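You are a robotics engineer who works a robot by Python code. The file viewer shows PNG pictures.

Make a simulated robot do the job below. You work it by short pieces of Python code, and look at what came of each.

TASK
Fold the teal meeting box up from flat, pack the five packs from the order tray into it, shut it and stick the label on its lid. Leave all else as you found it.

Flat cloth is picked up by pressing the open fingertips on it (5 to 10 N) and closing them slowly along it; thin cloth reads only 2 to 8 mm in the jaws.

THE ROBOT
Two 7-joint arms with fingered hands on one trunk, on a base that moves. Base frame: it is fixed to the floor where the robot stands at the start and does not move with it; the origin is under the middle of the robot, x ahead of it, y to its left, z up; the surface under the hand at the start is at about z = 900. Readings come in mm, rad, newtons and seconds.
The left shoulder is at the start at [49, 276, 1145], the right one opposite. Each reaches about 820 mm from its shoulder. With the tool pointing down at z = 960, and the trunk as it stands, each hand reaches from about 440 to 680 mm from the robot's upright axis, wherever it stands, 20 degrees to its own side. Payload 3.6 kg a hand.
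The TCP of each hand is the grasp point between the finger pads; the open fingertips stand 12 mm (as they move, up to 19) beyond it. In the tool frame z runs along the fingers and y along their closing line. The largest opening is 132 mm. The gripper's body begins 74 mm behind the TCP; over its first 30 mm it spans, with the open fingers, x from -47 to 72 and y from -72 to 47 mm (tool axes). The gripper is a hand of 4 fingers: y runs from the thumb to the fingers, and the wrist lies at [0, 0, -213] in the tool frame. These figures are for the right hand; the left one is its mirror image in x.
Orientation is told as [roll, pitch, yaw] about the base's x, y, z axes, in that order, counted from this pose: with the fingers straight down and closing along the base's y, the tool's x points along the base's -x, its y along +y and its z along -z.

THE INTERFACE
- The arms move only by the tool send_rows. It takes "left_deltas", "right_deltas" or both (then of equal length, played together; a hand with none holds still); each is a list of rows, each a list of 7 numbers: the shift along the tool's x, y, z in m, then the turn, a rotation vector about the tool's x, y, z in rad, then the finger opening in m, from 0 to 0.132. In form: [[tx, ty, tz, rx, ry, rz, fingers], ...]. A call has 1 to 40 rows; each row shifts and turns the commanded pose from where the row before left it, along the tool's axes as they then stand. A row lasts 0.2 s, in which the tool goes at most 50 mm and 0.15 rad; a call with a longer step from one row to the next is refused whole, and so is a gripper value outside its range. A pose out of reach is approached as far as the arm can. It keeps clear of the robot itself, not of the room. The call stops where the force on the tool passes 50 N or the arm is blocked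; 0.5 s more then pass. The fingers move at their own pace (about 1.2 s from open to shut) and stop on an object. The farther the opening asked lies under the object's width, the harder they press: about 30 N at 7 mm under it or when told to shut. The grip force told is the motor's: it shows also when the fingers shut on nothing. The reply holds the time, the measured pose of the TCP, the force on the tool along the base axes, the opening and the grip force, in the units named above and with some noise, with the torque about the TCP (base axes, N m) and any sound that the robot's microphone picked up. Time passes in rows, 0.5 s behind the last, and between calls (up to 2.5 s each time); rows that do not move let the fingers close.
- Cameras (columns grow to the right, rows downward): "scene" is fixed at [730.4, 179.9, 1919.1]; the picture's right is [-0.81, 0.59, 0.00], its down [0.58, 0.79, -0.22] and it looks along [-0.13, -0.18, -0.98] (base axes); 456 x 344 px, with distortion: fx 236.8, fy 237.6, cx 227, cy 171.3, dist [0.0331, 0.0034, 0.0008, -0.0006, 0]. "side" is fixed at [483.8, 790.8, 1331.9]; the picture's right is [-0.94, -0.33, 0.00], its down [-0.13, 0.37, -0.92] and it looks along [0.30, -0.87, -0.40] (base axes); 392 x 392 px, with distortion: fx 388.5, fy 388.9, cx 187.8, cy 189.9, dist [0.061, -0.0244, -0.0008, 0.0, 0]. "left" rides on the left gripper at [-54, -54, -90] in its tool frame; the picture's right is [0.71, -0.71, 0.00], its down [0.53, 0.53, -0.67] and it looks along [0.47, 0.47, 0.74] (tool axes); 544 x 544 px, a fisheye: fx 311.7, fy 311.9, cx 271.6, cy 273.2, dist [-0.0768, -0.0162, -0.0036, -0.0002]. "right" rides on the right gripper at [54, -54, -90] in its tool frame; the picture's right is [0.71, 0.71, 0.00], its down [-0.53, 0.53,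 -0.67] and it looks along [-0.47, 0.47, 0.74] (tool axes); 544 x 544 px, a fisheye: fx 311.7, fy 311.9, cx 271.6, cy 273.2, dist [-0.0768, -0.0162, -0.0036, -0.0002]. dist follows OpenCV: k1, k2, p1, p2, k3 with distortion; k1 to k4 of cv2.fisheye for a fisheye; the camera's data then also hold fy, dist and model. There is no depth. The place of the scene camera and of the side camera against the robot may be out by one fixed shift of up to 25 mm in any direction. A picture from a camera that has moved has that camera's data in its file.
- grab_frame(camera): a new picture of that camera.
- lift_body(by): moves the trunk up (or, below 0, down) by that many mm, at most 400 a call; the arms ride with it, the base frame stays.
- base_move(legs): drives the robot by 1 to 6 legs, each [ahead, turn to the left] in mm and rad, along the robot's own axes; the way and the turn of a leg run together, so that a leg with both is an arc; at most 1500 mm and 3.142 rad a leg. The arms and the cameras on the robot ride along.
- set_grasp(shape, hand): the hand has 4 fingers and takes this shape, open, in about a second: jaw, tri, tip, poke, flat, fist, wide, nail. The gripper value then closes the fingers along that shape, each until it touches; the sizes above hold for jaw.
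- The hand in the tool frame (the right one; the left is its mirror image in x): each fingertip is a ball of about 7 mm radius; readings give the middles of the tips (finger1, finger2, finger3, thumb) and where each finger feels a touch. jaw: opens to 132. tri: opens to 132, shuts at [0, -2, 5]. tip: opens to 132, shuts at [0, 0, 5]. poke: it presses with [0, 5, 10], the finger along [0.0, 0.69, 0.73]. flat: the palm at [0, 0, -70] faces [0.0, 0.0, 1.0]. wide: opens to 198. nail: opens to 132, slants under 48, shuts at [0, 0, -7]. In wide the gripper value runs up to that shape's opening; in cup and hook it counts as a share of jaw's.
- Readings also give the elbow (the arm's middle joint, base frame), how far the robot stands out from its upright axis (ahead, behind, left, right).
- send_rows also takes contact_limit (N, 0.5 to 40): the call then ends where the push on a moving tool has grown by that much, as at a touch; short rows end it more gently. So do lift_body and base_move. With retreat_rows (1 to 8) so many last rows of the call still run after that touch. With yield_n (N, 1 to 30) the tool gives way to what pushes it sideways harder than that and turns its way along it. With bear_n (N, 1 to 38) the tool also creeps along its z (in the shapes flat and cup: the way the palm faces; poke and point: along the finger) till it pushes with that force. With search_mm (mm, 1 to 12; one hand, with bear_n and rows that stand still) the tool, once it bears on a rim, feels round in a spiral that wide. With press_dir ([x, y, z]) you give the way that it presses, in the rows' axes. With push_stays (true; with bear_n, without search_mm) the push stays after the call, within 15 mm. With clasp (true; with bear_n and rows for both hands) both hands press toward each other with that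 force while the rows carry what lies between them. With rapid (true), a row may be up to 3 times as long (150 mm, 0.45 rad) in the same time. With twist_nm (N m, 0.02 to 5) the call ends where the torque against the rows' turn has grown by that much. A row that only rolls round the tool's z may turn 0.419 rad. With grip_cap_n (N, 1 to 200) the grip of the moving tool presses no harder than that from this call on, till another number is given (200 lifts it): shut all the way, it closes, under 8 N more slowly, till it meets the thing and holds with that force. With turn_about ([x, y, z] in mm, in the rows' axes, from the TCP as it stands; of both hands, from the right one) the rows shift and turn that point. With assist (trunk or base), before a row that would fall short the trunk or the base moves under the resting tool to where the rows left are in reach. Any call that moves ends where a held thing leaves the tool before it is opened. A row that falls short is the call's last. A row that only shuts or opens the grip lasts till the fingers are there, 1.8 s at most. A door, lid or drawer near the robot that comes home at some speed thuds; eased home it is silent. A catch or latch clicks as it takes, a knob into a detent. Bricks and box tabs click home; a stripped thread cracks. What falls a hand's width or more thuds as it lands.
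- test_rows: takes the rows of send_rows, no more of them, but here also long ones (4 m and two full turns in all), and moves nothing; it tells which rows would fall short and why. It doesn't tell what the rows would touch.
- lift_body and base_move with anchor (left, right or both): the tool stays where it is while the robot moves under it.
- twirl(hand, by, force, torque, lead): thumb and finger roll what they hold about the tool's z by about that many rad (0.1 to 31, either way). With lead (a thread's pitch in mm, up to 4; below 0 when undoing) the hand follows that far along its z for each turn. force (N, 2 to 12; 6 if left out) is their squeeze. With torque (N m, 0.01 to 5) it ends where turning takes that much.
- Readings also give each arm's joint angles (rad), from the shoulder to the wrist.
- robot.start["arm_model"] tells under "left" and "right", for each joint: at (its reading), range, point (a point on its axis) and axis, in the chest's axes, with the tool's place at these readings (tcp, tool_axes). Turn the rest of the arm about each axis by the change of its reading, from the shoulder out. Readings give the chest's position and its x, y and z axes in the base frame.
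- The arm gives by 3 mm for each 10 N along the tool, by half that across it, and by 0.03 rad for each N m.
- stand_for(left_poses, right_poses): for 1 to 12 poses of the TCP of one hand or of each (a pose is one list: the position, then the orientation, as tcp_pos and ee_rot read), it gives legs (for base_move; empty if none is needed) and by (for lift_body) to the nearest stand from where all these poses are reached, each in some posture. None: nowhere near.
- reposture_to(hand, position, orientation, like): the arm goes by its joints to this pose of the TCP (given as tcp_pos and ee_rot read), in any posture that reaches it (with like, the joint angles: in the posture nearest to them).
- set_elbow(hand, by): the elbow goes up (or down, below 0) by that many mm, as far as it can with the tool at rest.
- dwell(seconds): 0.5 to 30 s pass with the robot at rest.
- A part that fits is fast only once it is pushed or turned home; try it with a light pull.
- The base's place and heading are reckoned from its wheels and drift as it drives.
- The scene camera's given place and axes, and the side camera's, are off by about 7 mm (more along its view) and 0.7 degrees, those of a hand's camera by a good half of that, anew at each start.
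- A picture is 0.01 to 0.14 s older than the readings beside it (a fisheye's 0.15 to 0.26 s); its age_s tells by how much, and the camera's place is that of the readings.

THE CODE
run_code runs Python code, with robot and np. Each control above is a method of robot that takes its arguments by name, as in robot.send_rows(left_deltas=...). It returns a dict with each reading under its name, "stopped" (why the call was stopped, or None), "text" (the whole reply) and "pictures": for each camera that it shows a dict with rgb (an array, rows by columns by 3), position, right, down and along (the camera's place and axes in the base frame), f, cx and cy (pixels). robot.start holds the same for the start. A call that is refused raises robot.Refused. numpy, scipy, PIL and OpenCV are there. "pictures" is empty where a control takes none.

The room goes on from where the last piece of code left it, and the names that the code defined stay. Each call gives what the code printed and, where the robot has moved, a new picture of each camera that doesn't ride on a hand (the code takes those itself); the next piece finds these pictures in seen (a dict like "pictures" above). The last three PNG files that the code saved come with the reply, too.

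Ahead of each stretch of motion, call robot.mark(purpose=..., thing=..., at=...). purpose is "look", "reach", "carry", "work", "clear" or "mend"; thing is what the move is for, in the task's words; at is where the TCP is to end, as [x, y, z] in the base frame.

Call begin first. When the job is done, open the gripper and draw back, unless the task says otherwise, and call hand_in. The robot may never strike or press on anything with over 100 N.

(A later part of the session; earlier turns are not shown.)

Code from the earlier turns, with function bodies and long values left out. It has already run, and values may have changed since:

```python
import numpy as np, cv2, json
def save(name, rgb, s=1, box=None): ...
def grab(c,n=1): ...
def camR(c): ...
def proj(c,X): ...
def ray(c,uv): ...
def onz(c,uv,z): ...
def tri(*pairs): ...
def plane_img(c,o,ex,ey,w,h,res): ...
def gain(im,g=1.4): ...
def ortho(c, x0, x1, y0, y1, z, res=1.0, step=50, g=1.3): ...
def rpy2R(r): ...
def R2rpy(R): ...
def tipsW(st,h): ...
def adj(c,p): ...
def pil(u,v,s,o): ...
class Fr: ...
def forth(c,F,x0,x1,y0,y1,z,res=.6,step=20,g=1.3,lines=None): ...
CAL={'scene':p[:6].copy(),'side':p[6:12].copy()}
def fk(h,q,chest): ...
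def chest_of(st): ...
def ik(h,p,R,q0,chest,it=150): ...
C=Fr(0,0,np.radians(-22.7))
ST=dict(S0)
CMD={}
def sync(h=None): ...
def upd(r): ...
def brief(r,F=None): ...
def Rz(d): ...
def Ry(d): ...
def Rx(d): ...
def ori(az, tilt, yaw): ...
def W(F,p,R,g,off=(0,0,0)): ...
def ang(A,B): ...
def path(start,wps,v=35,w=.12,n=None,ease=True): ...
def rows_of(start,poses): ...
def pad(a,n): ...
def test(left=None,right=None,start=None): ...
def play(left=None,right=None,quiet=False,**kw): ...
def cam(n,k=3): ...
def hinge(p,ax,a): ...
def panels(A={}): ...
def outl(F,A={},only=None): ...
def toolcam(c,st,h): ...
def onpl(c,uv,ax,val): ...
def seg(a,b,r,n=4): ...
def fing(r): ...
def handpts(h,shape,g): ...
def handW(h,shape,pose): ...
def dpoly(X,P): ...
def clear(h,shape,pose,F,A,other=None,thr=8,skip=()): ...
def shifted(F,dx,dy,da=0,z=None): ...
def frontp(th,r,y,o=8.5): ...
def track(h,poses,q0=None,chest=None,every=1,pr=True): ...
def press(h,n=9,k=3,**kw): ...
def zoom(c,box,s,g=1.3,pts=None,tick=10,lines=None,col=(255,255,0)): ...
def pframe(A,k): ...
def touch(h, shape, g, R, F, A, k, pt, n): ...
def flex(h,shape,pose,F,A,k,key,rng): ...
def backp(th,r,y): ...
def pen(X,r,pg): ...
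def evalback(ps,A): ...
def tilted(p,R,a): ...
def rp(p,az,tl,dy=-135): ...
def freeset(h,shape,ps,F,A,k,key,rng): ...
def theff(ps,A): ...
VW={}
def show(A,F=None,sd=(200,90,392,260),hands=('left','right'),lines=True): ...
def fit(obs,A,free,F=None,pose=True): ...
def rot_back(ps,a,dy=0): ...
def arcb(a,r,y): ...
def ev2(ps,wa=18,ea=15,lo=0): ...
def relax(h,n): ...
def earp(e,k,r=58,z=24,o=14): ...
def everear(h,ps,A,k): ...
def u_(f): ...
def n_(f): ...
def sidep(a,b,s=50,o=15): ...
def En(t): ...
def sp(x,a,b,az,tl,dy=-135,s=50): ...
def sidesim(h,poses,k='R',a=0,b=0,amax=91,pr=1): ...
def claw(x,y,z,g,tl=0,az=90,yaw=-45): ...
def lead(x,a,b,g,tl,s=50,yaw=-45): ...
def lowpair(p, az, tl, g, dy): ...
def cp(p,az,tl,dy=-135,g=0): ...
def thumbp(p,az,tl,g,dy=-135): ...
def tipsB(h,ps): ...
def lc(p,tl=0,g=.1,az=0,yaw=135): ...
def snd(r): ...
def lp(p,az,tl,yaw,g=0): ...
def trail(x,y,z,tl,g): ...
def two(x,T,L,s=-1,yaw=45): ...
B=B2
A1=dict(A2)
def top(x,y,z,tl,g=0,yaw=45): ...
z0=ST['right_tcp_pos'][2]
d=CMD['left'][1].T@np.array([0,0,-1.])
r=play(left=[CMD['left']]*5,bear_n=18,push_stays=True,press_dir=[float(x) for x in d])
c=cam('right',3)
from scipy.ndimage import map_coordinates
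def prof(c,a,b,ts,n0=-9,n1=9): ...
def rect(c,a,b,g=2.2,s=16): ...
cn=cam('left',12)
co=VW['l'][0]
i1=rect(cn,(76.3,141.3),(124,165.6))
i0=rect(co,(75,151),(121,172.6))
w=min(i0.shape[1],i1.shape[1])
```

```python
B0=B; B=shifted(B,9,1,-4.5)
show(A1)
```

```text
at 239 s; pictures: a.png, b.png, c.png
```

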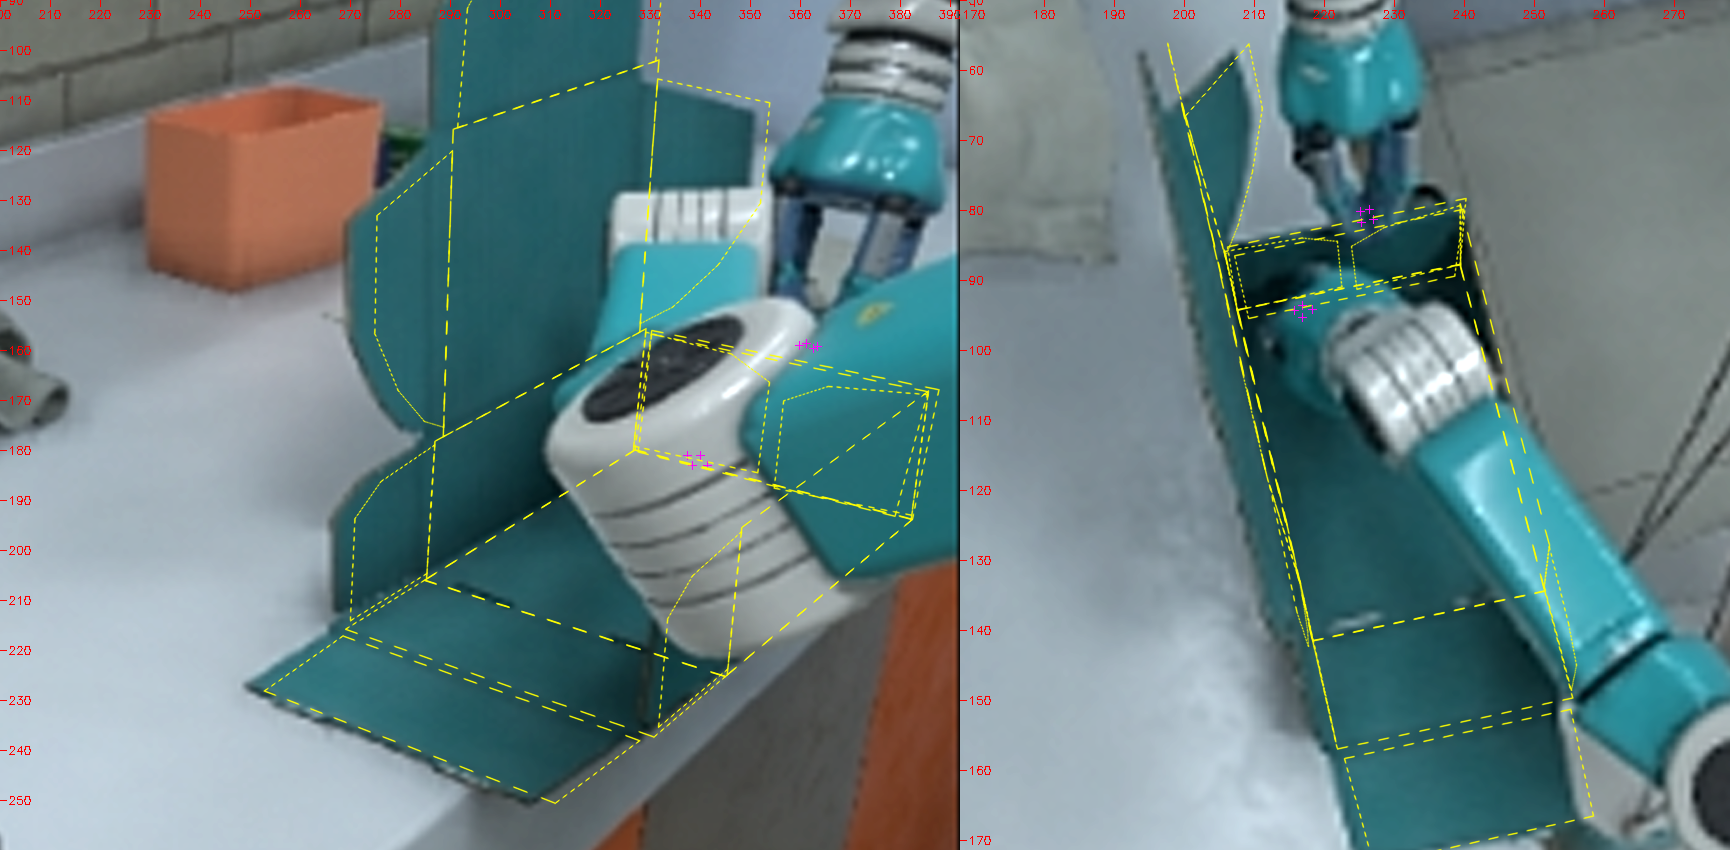

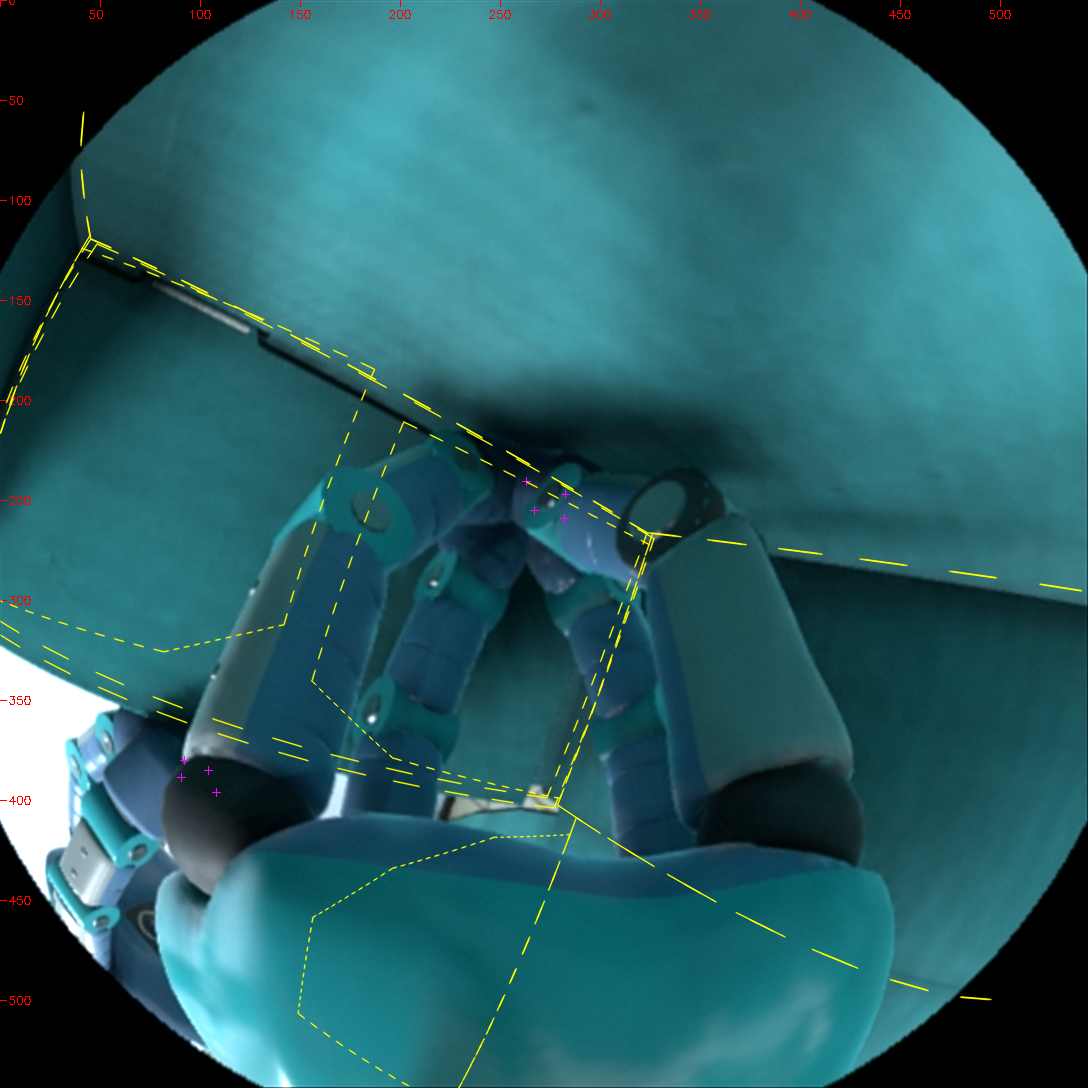

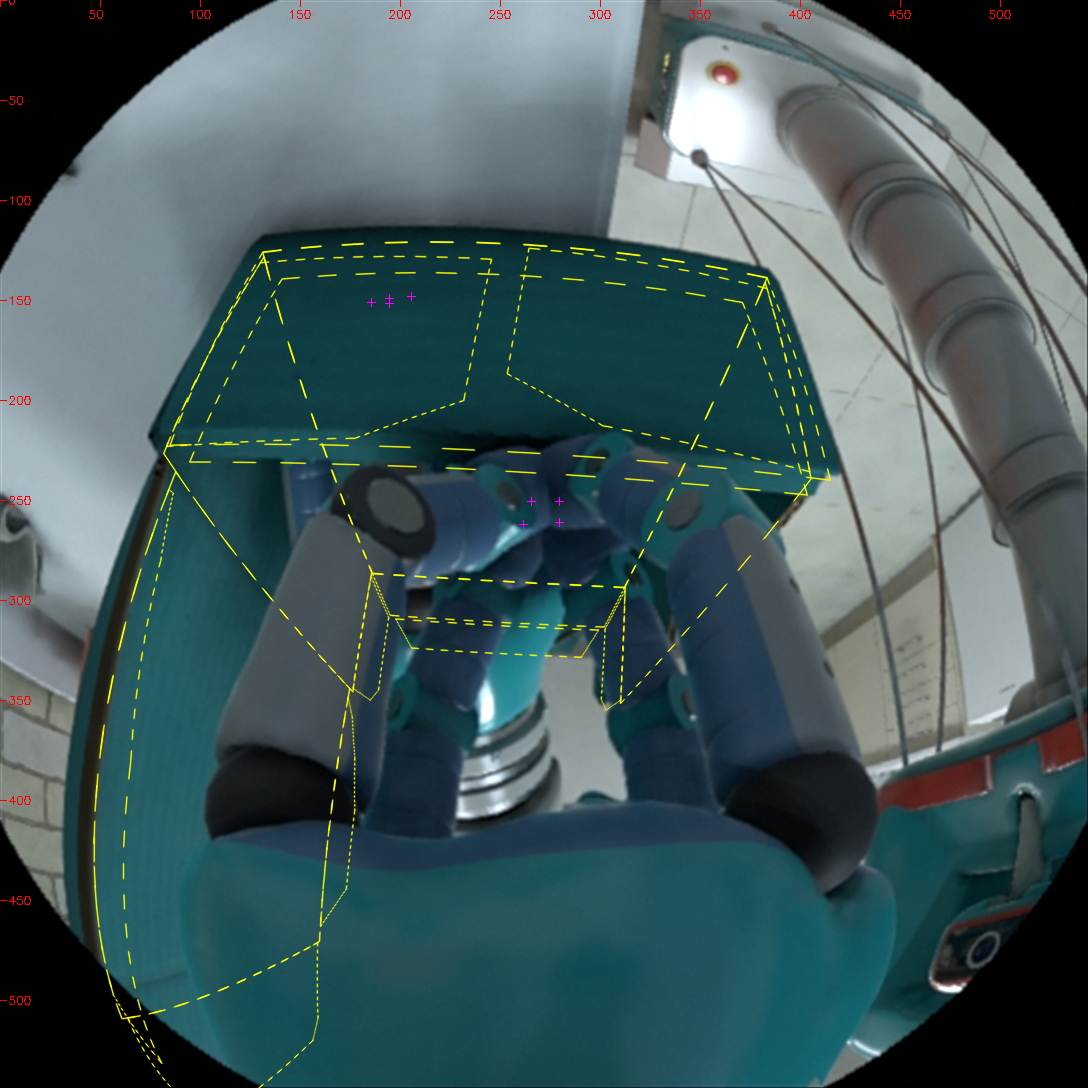

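```python
obs=[('r',262,237,'outR',1),('r',772,268,'outR',0),('r',150,437,'outR',2),('r',840,474,'outR',3),
('l',770,556,'floor',(1,2)),('l',1087,605,'floor',(1,2)),('l',72,180,'floor',(0,3)),('l',79,250,'floor',(0,3)),
('d',245,686,'inL',2),('d',528,801,'inL',3),('d',430,100,'lid',(1,2)),('d',753,113,'tuck',0)]
B2,A2=fit(obs[:10],A1,['outR'])
B=B2; A1['back']=85.5
print('right',B.l(tipsW(ST,'right')).round(1).tolist());print('left',B.l(tipsW(ST,'left')).round(1).tolist())
sync(); 
print('now',clear('left','jaw',CMD['left'],B,A1,other=('right','jaw',CMD['right']),thr=15))
for x in(20,10,0,-8):
  for az,yaw in((-80,175),(-88,167),(-95,160)):
    gl=lp((x,-97,12),az,44,yaw); print(x,az,clear('left','jaw',gl,B,A1,other=('right','jaw',CMD['right']),thr=15,skip=('floor','inR','outR','ebR','efR')))
```

```text
shift [ 3.1 -3.4 -1.8] {'outR': 88.8} C [487.  -20.3 902. ] -2.9
res [[-0.5, 0.3], [-0.9, 2.3], [2.4, -2.4], [-0.9, 0.1], [1.4, 0.0], [1.4, 0.0], [-1.2, 0.0], [-1.1, 0.0], [1.6, -2.5], [0.7, -2.8]]
right [[-13.5, -114.2, 83.5], [-14.6, -106.9, 84.1], [-7.3, -105.6, 84.4], [-8.1, -113.7, 83.7]]
left [[28.1, -98.7, 7.8], [33.8, -101.1, 11.4], [39.5, -98.5, 10.6], [34.9, -95.0, 7.1]]
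now {'floor': (-4, 'tip3'), 'front': (12, 'cam'), 'ebR': (5, 'tip1'), 'outR': (7, 'tip1'), 'inR': (-2, 'tip1'), 'counter': (0, 'tip3'), 'hand': (23, 'f1', 'tip2')}
20 -80 {'front': (10, 'cam'), 'counter': (2, 'tip3'), 'hand': (17, 'f1', 'tip2')}
20 -88 {'counter': (2, 'tip3'), 'hand': (19, 'f1', 'tip2')}
20 -95 {'back': (11, 'body'), 'lid': (6, 'wrist'), 'counter': (2, 'tip3'), 'hand': (20, 'f1', 'tip2')}
10 -80 {'front': (0, 'cam'), 'counter': (2, 'tip3'), 'hand': (13, 'f1', 'tip2')}
10 -88 {'counter': (2, 'tip3'), 'hand': (15, 'f1', 'tip2')}
10 -95 {'counter': (2, 'tip3'), 'hand': (16, 'f1', 'tip2')}
0 -80 {'front': (-10, 'cam'), 'counter': (2, 'tip3'), 'hand': (13, 'f1', 'tip2')}
0 -88 {'front': (6, 'cam'), 'counter': (2, 'tip3'), 'hand': (13, 'f1', 'tip2')}
0 -95 {'counter': (2, 'tip3'), 'hand': (14, 'f1', 'tip2')}
-8 -80 {'front': (-18, 'cam'), 'counter': (2, 'tip3'), 'hand': (13, 'f1', 'tip1')}
-8 -88 {'front': (-2, 'cam'), 'counter': (2, 'tip3'), 'hand': (14, 'f1', 'tip1')}
-8 -95 {'front': (13, 'cam'), 'counter': (2, 'tip3'), 'hand': (15, 'f1', 'tip1')}
at 239 s; pictures: none, as the robot has not moved
```

```python
pm=np.array(ST['left_tcp_pos'],float); relax('left',18); p,R,g=CMD['left']; CMD['left']=(p-C.R@np.array([-.8,4.1,0]),R,g)
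a=(pm+B.R@np.array([-2,5,4.]),R,0)
b=lp((-4,-91,13),-95,44,160); c_=lp((-4,-111,12),-95,44,160)
P1=path(CMD['left'],[a,b],v=15,w=.07)
t=test(left=P1+path(b,[c_],n=4))
for ps in P1: print(clear('left','jaw',ps,B,A1,other=('right','jaw',CMD['right']),thr=12,skip=('floor','outR','ebR','efR')))
if 'every row' in t['text']:
    robot.mark(purpose='work',thing='tabs of the right inner panel',at=[float(x) for x in c_[0]])
    r=play(left=P1); snd(r)
    print('left',B.l(tipsW(ST,'left')).round(1).tolist())
    c=cam('left',6); save('c.png',zoom(c,(0,0,544,544),2,g=1.6,tick=50))
```

```text
TEST 12 every row is in reach
left fingertips at the last pose, as now bent (base frame): [[385.0, -301.0, 912.0], [387.0, -308.0, 915.0], [394.0, -310.0, 913.0], [392.0, -303.0, 910.0]]
{'inR': (-3, 'tip1'), 'counter': (-4, 'tip3'), 'hand': (24, 'f1', 'tip2')}
{'front': (8, 'cam'), 'inR': (7, 'tip1'), 'counter': (4, 'tip3'), 'hand': (25, 'f1', 'tip2')}
{'front': (8, 'cam'), 'inR': (10, 'tip1'), 'counter': (4, 'tip3'), 'hand': (25, 'f1', 'tip2')}
{'front': (9, 'cam'), 'inR': (10, 'tip1'), 'counter': (4, 'tip3'), 'hand': (24, 'f1', 'tip2')}
{'front': (11, 'cam'), 'inR': (9, 'tip1'), 'counter': (3, 'tip3'), 'hand': (22, 'f1', 'tip2')}
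{'inR': (8, 'tip1'), 'counter': (3, 'tip3'), 'hand': (21, 'f1', 'tip2')}
{'inR': (6, 'tip1'), 'counter': (3, 'tip3'), 'hand': (19, 'f1', 'tip2')}
{'inR': (5, 'tip1'), 'counter': (3, 'tip3'), 'hand': (19, 'f1', 'tip2')}
t 241.3 stopped: None
left pos [ 479.9 -107.8  917.9] err [ 0.9 -0.2 -0.7] rerr [ 0.017  0.006 -0.006] F [ 0.1  0.1 -0.1] w 0.4 29.8 q [ 1.    0.18 -1.08  1.29 -1.74  0.96  2.2 ] elb [ 369.  292. 1089.]
right pos [ 471.  -131.2  990.1] err [ 0.   0.2 -0.1] rerr [0.002 0.001 0.003] F [  0.6 -10.   38.5] w 0.0 30.5 q [ 1.81  1.   -2.09  1.99 -1.14  0.55  1.67] elb [ 362. -406. 1369.]
  > right_still pressing with: 38
  > left joints allow a turn about the tool's z of: [5.236, -0.873]
left [[-8.7, -89.7, 10.7], [-4.3, -94.1, 14.3], [1.9, -93.7, 13.5], [-1.0, -88.7, 10.1]]
at 241 s; pictures: scene, side, c.png
```

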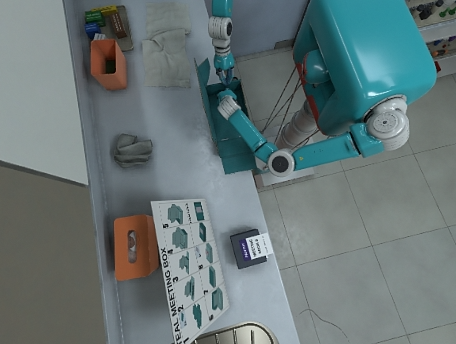

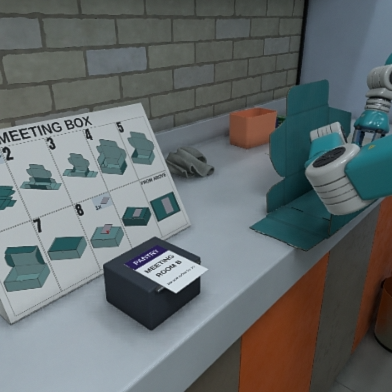

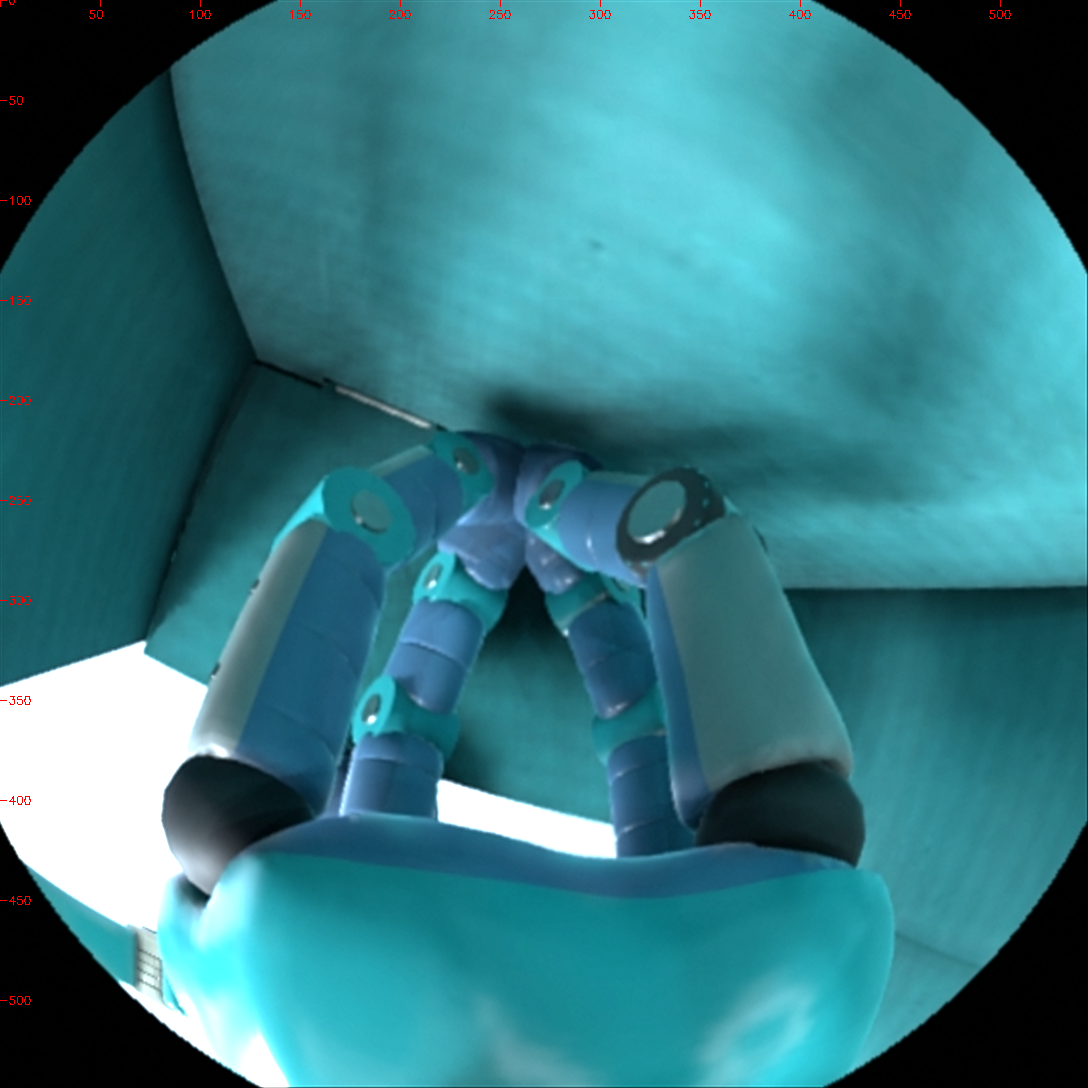

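```python
cn=cam('left',12); save('a.png',zoom(cn,(115,165,235,235),11,g=2.2,tick=10))
i2=rect(cn,(168,193.5),(215,212.8)); w=min(i2.shape[1],i1.shape[1]); save('b.png',np.vstack([i1[:,:w],i2[:,:w]]))
print(B.l(cn['position']).round(1)); print(r['text'])
```

```text
[-29.2  24.8  37.9]
time_s: 241.3
left_tcp_pos: [401.1, -284.6, 917.9]
left_ee_rot: [0.736, 0.169, 2.409]
left_contact_force: [0.1, 0.1, -0.1]
left_wrist_torque: [-0.01, -0.01, -0.01]
left_grip_width: 0.4
left_grasp_force: 29.8
left_shape: jaw
left_fingertips: [[-6.0, -0.2, 5.5], [0.0, 3.7, 5.6], [5.7, 1.0, 5.5], [0.9, -3.7, 4.8]]
left_joint angles: [0.995, 0.176, -1.079, 1.293, -1.745, 0.963, 2.203]
left_elbow: [452.7, 127.1, 1089.4]
right_tcp_pos: [383.9, -302.8, 990.1]
right_ee_rot: [0.261, -0.28, 0.416]
right_contact_force: [-3.3, -9.5, 38.5]
right_still pressing with: 38
right_wrist_torque: [-0.15, -0.01, -0.05]
right_grip_width: 0.0
right_grasp_force: 30.5
right_shape: jaw
right_fingertips: [[5.0, -0.1, 3.6], [0.2, 5.1, 5.7], [-5.4, 0.2, 5.7], [1.2, -4.0, 3.4]]
right_joint angles: [1.813, 1.0, -2.094, 1.991, -1.136, 0.548, 1.674]
right_elbow: [177.4, -514.5, 1368.8]
left joints allow a turn about the tool's z of: [5.236, -0.873]
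trunk travel left (down, up): [-524.0, 152.0]
robot x, y, heading: [76.0, -1.0, -0.395]
stands out: [487.0, 250.0, 350.0, 511.0]
chest position: [73.4, -1.0, 1245.5]
chest axes: [[0.9222, -0.3867, -0.0053], [0.3867, 0.9222, 0.0003], [0.0048, -0.0024, 1.0]]
at 241 s; pictures: a.png, b.png
```

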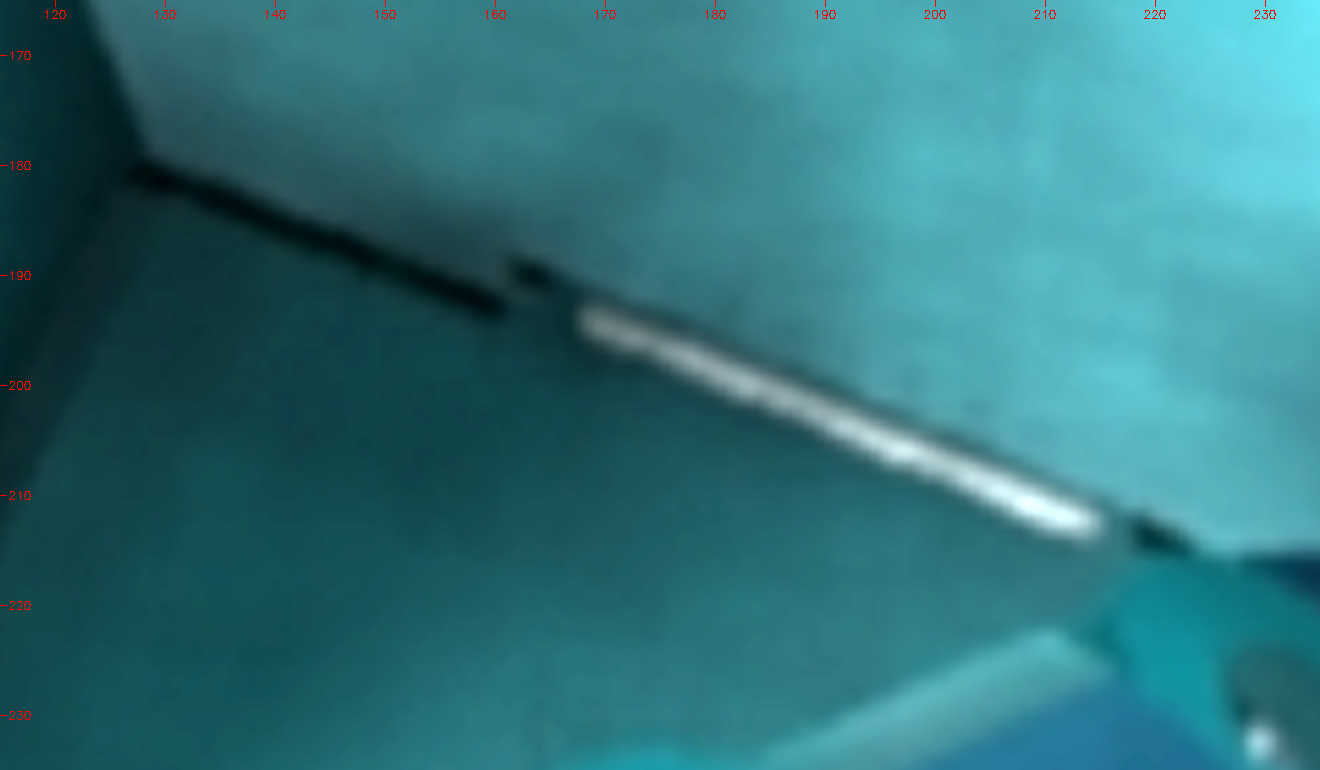

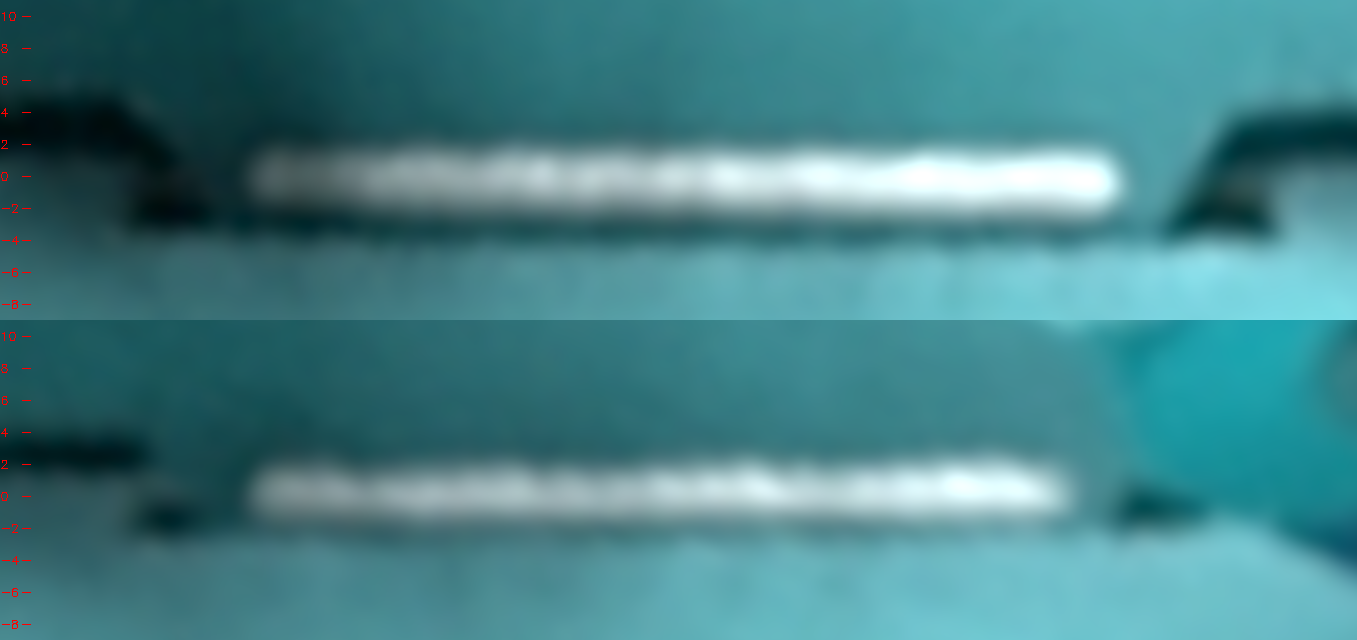

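```python
c_=lp((-6,-112,12.5),-95,44,160)
r=play(left=path(CMD['left'],[c_],n=12,ease=False),contact_limit=30); snd(r)
print('right',B.l(tipsW(ST,'right')).round(1).tolist());print('left',B.l(tipsW(ST,'left')).round(1).tolist())
cn=cam('left',10); save('a.png',zoom(cn,(100,150,235,235),10,g=2.2,tick=10)); save('c.png',zoom(cn,(0,0,544,544),2,g=1.6,tick=50))
c=cam('right',3); save('b.png',zoom(c,(50,80,450,320),3,g=1.8,tick=20))
```

```text
t 243.9 stopped: None
left pos [ 477.2 -117.4  918.4] err [ 1.3 11.   0.3] rerr [ 0.018  0.004 -0.008] F [-5.1 26.7  6.6] w 0.4 29.8 q [ 1.    0.14 -1.08  1.26 -1.75  0.96  2.2 ] elb [ 368.  283. 1088.]
right pos [ 471.  -131.   990.1] err [ 0.   0.4 -0.1] rerr [-0.004  0.002  0.001] F [  2.3 -14.9  37. ] w 0.0 30.4 q [ 1.81  1.   -2.1   1.99 -1.14  0.55  1.67] elb [ 361. -407. 1368.]
  > left_touch: [-, [2.2, 20.1, -2.7], -, -]
  > right_still pressing with: 38
  > left joints allow a turn about the tool's z of: [5.236, -0.873]
right [[-13.5, -113.7, 83.4], [-14.6, -106.5, 84.0], [-7.3, -105.2, 84.3], [-8.1, -113.3, 83.6]]
left [[-10.9, -99.5, 11.2], [-6.0, -102.6, 14.9], [-0.2, -103.5, 14.0], [-3.2, -98.5, 10.6]]
at 244 s; pictures: scene, side, a.png, c.png, b.png
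```

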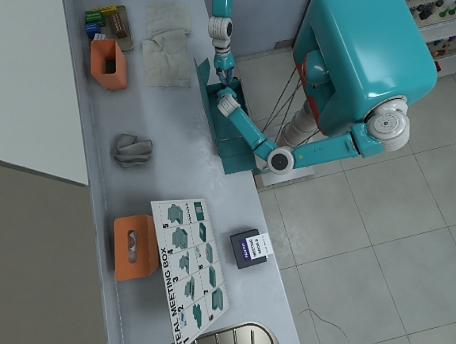

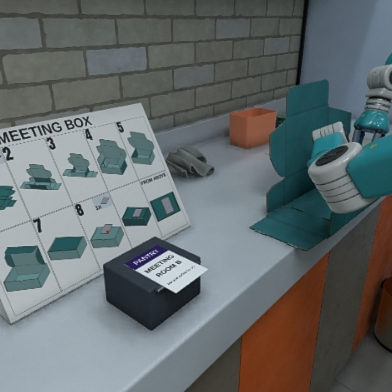

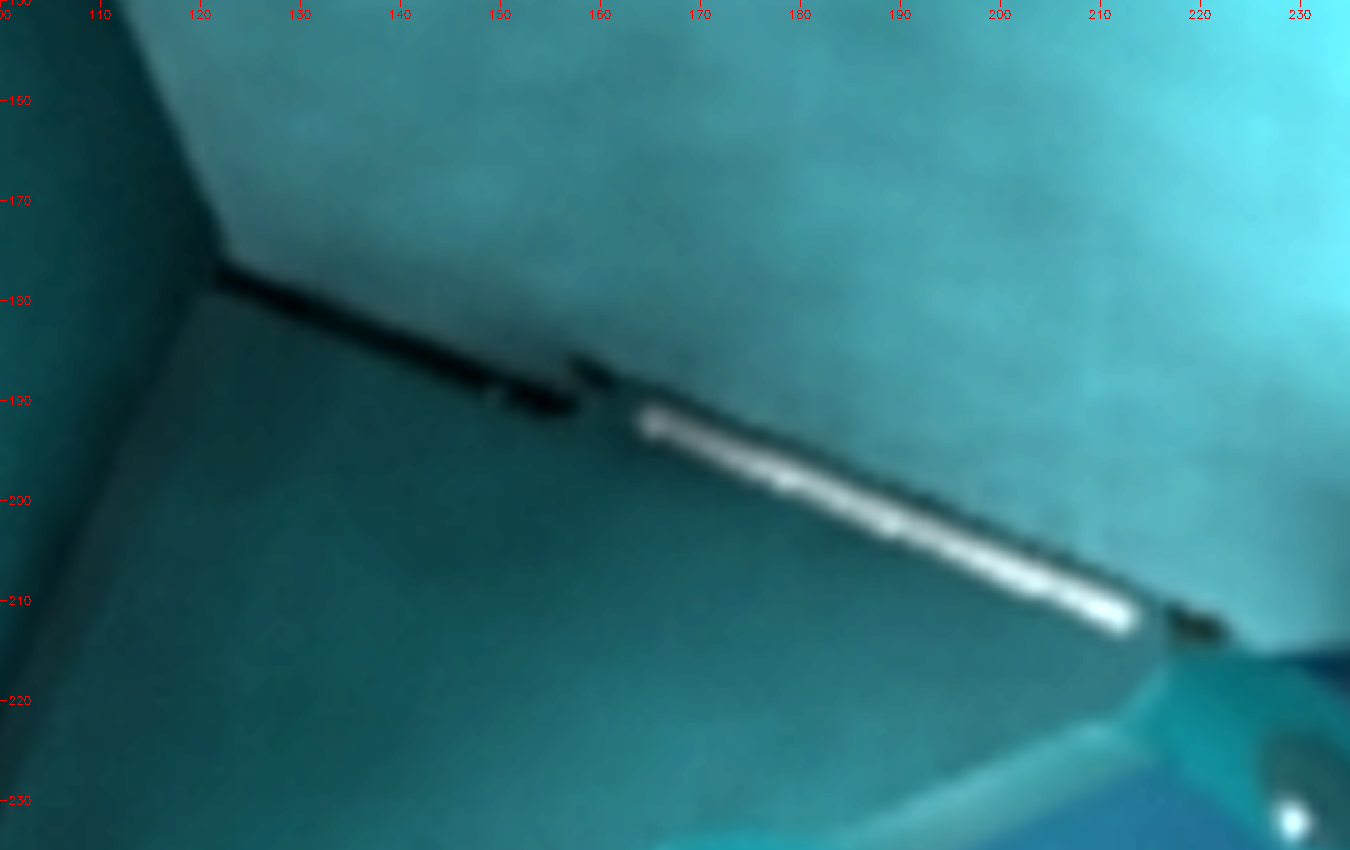

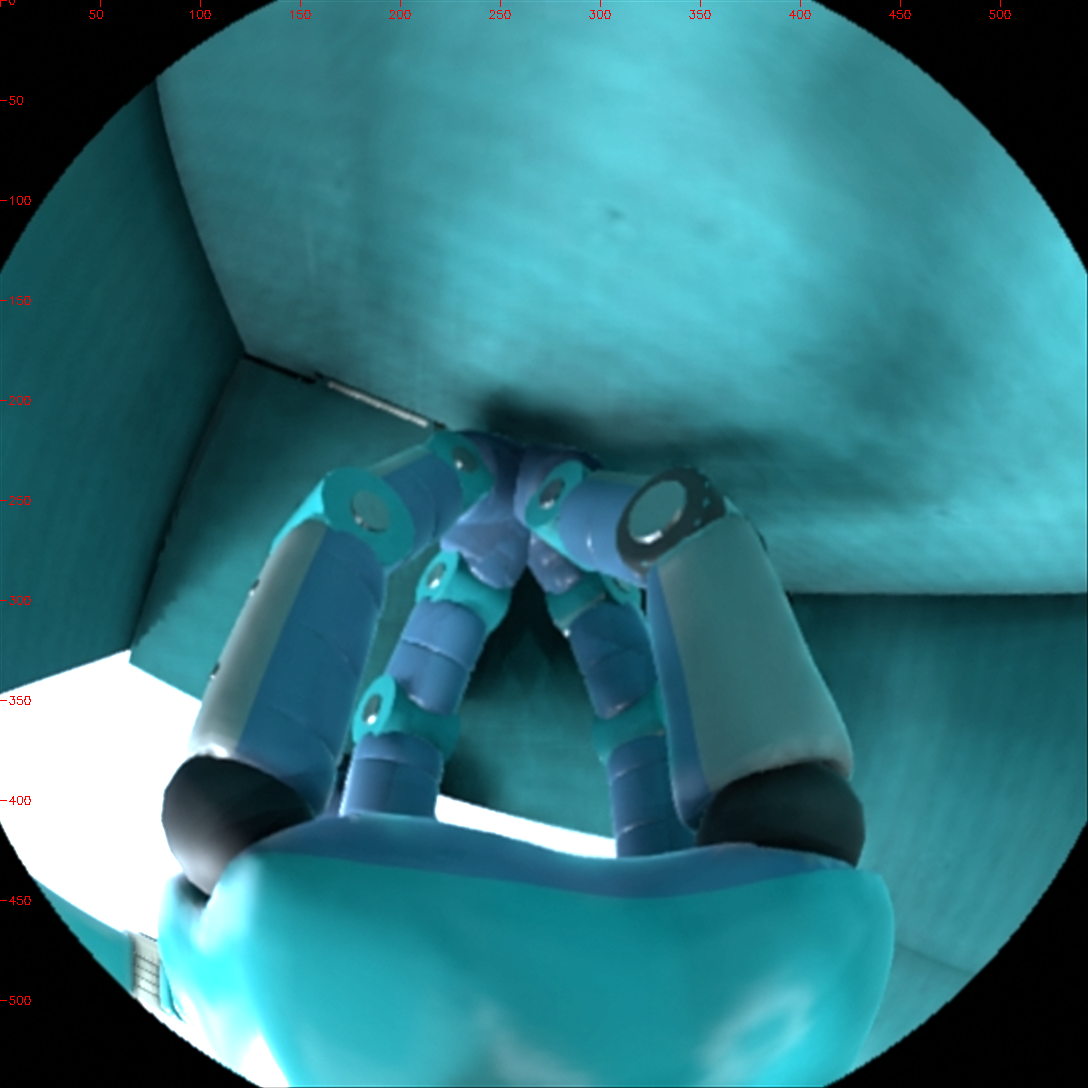

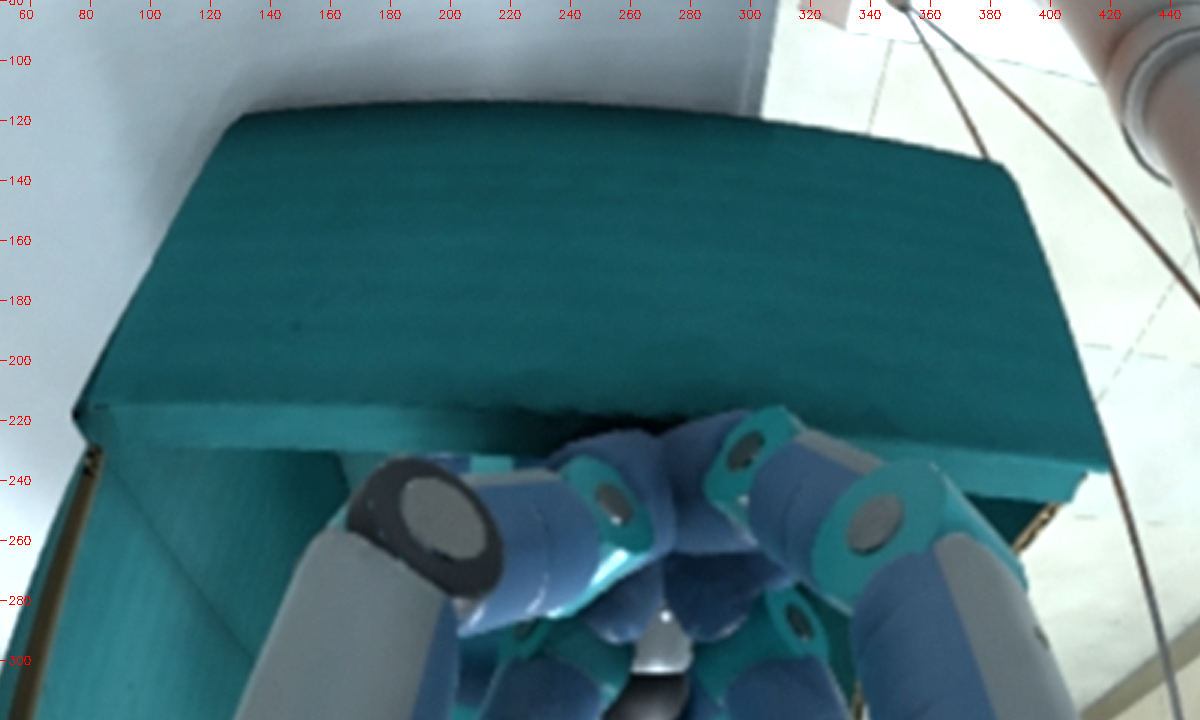

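```python
a=lp((-2,-93.5,11.5),-95,44,160)
robot.mark(purpose='work',thing='floor of the box (hold)',at=[float(x) for x in a[0]])
r=play(left=path(CMD['left'],[a],n=3),quiet=True); snd(r); print(r['stopped'])
r=press('left',13); snd(r)
cn=cam('left',10); ia=zoom(cn,(100,160,235,230),9,g=2.2,tick=10)
pm=np.array(ST['right_tcp_pos'],float); relax('right',38); R=CMD['right'][1]
b=(pm+B.R@np.array([0,2,9.]),R,0)
robot.mark(purpose='clear',thing='top of the right double wall',at=[float(x) for x in b[0]])
r=play(right=path(CMD['right'],[b],n=5)); snd(r)
print('right',B.l(tipsW(ST,'right')).round(1).tolist());print('left',B.l(tipsW(ST,'left')).round(1).tolist())
cn=cam('left',10); save('a.png',np.vstack([ia,zoom(cn,(100,160,235,230),9,g=2.2,tick=10)])); save('c.png',zoom(cn,(0,0,544,544),2,g=1.6,tick=50))
c=cam('right',3); save('b.png',zoom(c,(50,80,450,320),3,g=1.8,tick=20))
```

```text
None
t 245.7 stopped: None
left pos [ 480.9 -110.2  915.2] err [ 0.1 -0.  -1.9] rerr [ 0.004  0.001 -0.007] F [-1.   1.1 14.4] w 0.4 30.0 q [ 0.99  0.16 -1.08  1.26 -1.74  0.95  2.17] elb [ 369.  293. 1090.]
right pos [ 471.  -131.   990.1] err [ 0.   0.4 -0.1] rerr [ 0.002 -0.002  0.001] F [  3.2 -10.8  37.3] w 0.0 30.4 q [ 1.81  1.   -2.09  1.99 -1.14  0.55  1.67] elb [ 359. -407. 1366.]
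  > left_mean force: [0.54, 1.06, 8.94]
  > left_still pressing with: 13
  > right_mean force: [-2.54, -9.46, 37.58]
  > right_still pressing with: 38
  > left joints allow a turn about the tool's z of: [5.061, -0.873]
t 247.1 stopped: None
left pos [ 481.  -110.3  915.2] err [ 0.2 -0.1  0. ] rerr [ 0.     0.004 -0.   ] F [-0.8  1.4 13.9] w 0.4 30.0 q [ 0.99  0.17 -1.08  1.27 -1.74  0.95  2.18] elb [ 369.  293. 1090.]
right pos [ 468.  -126.9 1003.8] err [-3.1  2.1  4.7] rerr [-0.004  0.021  0.001] F [-0.6  0.7  0.1] w 0.0 29.8 q [ 1.84  1.01 -2.08  2.   -1.11  0.58  1.68] elb [ 358. -407. 1374.]
  > left_still pressing with: 13
  > right joints allow a turn about the tool's z of: [2.094, -4.887]
right [[-16.8, -109.8, 97.1], [-17.9, -102.6, 97.8], [-10.6, -101.3, 98.0], [-10.5, -108.5, 96.9]]
left [[-7.4, -92.2, 8.1], [-2.9, -97.0, 11.2], [3.2, -96.3, 10.9], [0.3, -91.3, 7.4]]
at 247 s; pictures: scene, side, a.png, c.png, b.png
```

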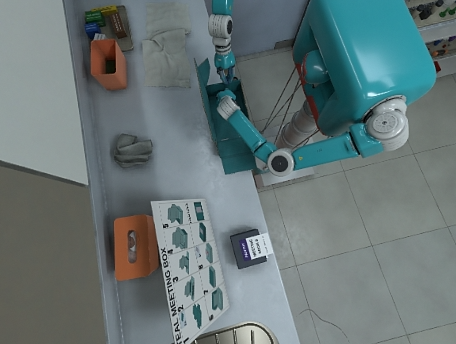

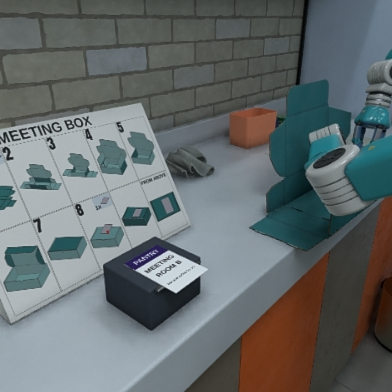

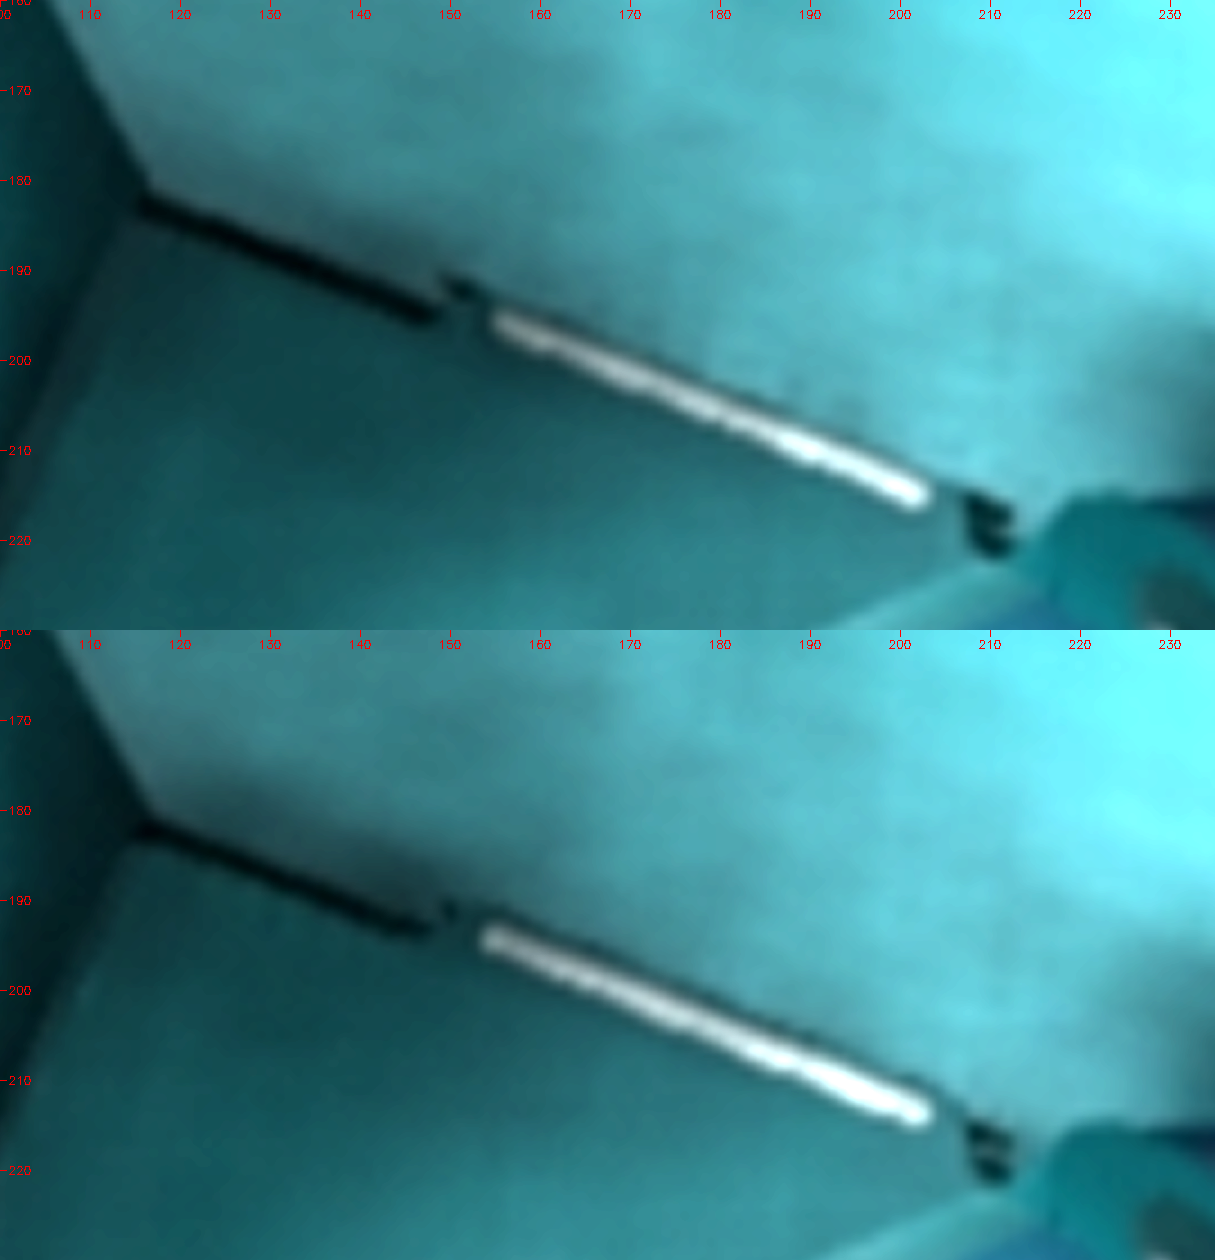

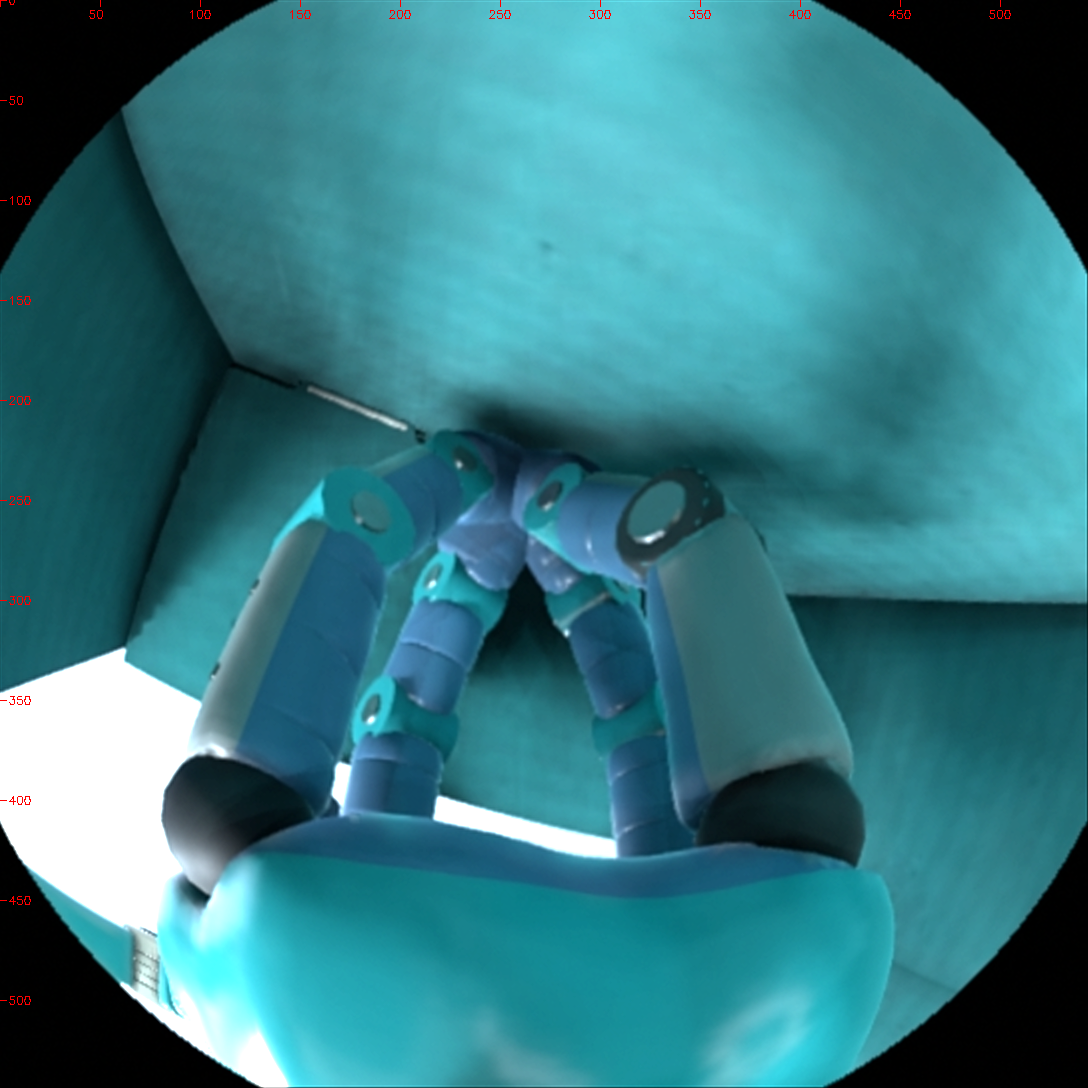

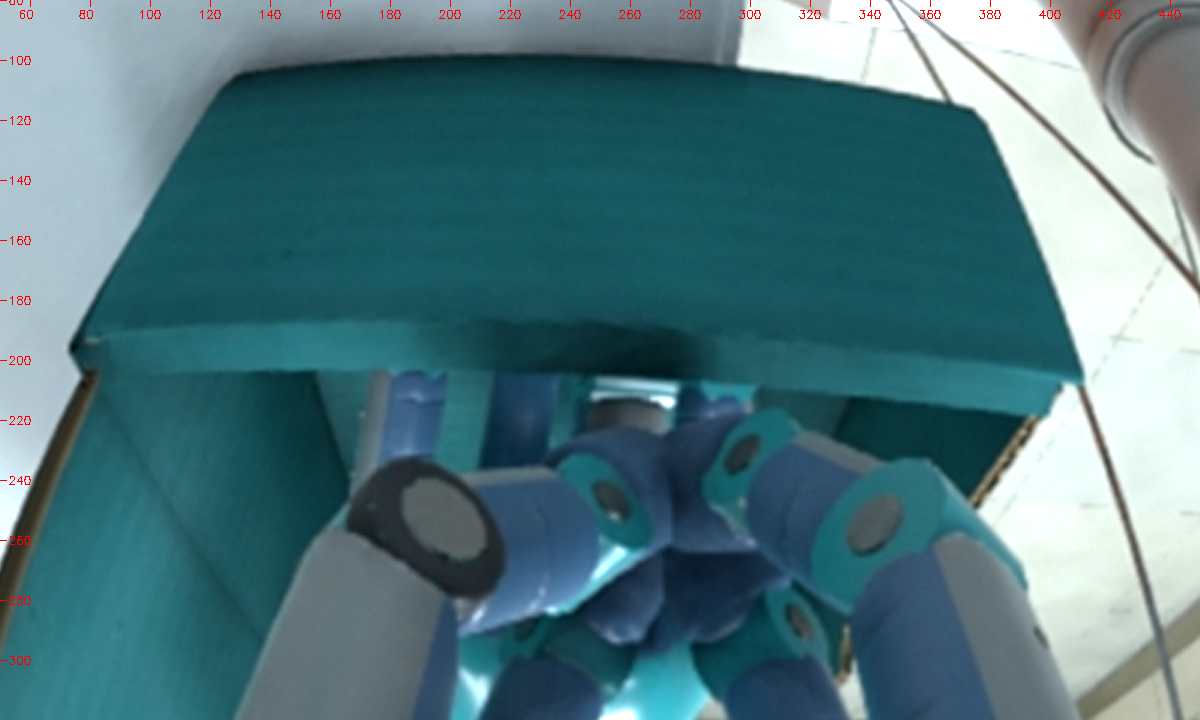

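```python
cr=cam('right',14)
save('a.png',zoom(cr,(370,185,430,240),18,g=2.0,tick=5))
save('b.png',zoom(cr,(55,170,115,225),18,g=2.0,tick=5))
cl=cam('left',10); save('c.png',zoom(cl,(30,290,110,360),14,g=1.6,tick=5))
print(B.l(cr['position']).round(1),B.l(cl['position']).round(1))
```

```text
[  -2.7 -210.1  157. ] [-27.7  21.9  33.2]
at 247 s; pictures: a.png, b.png, c.png
```

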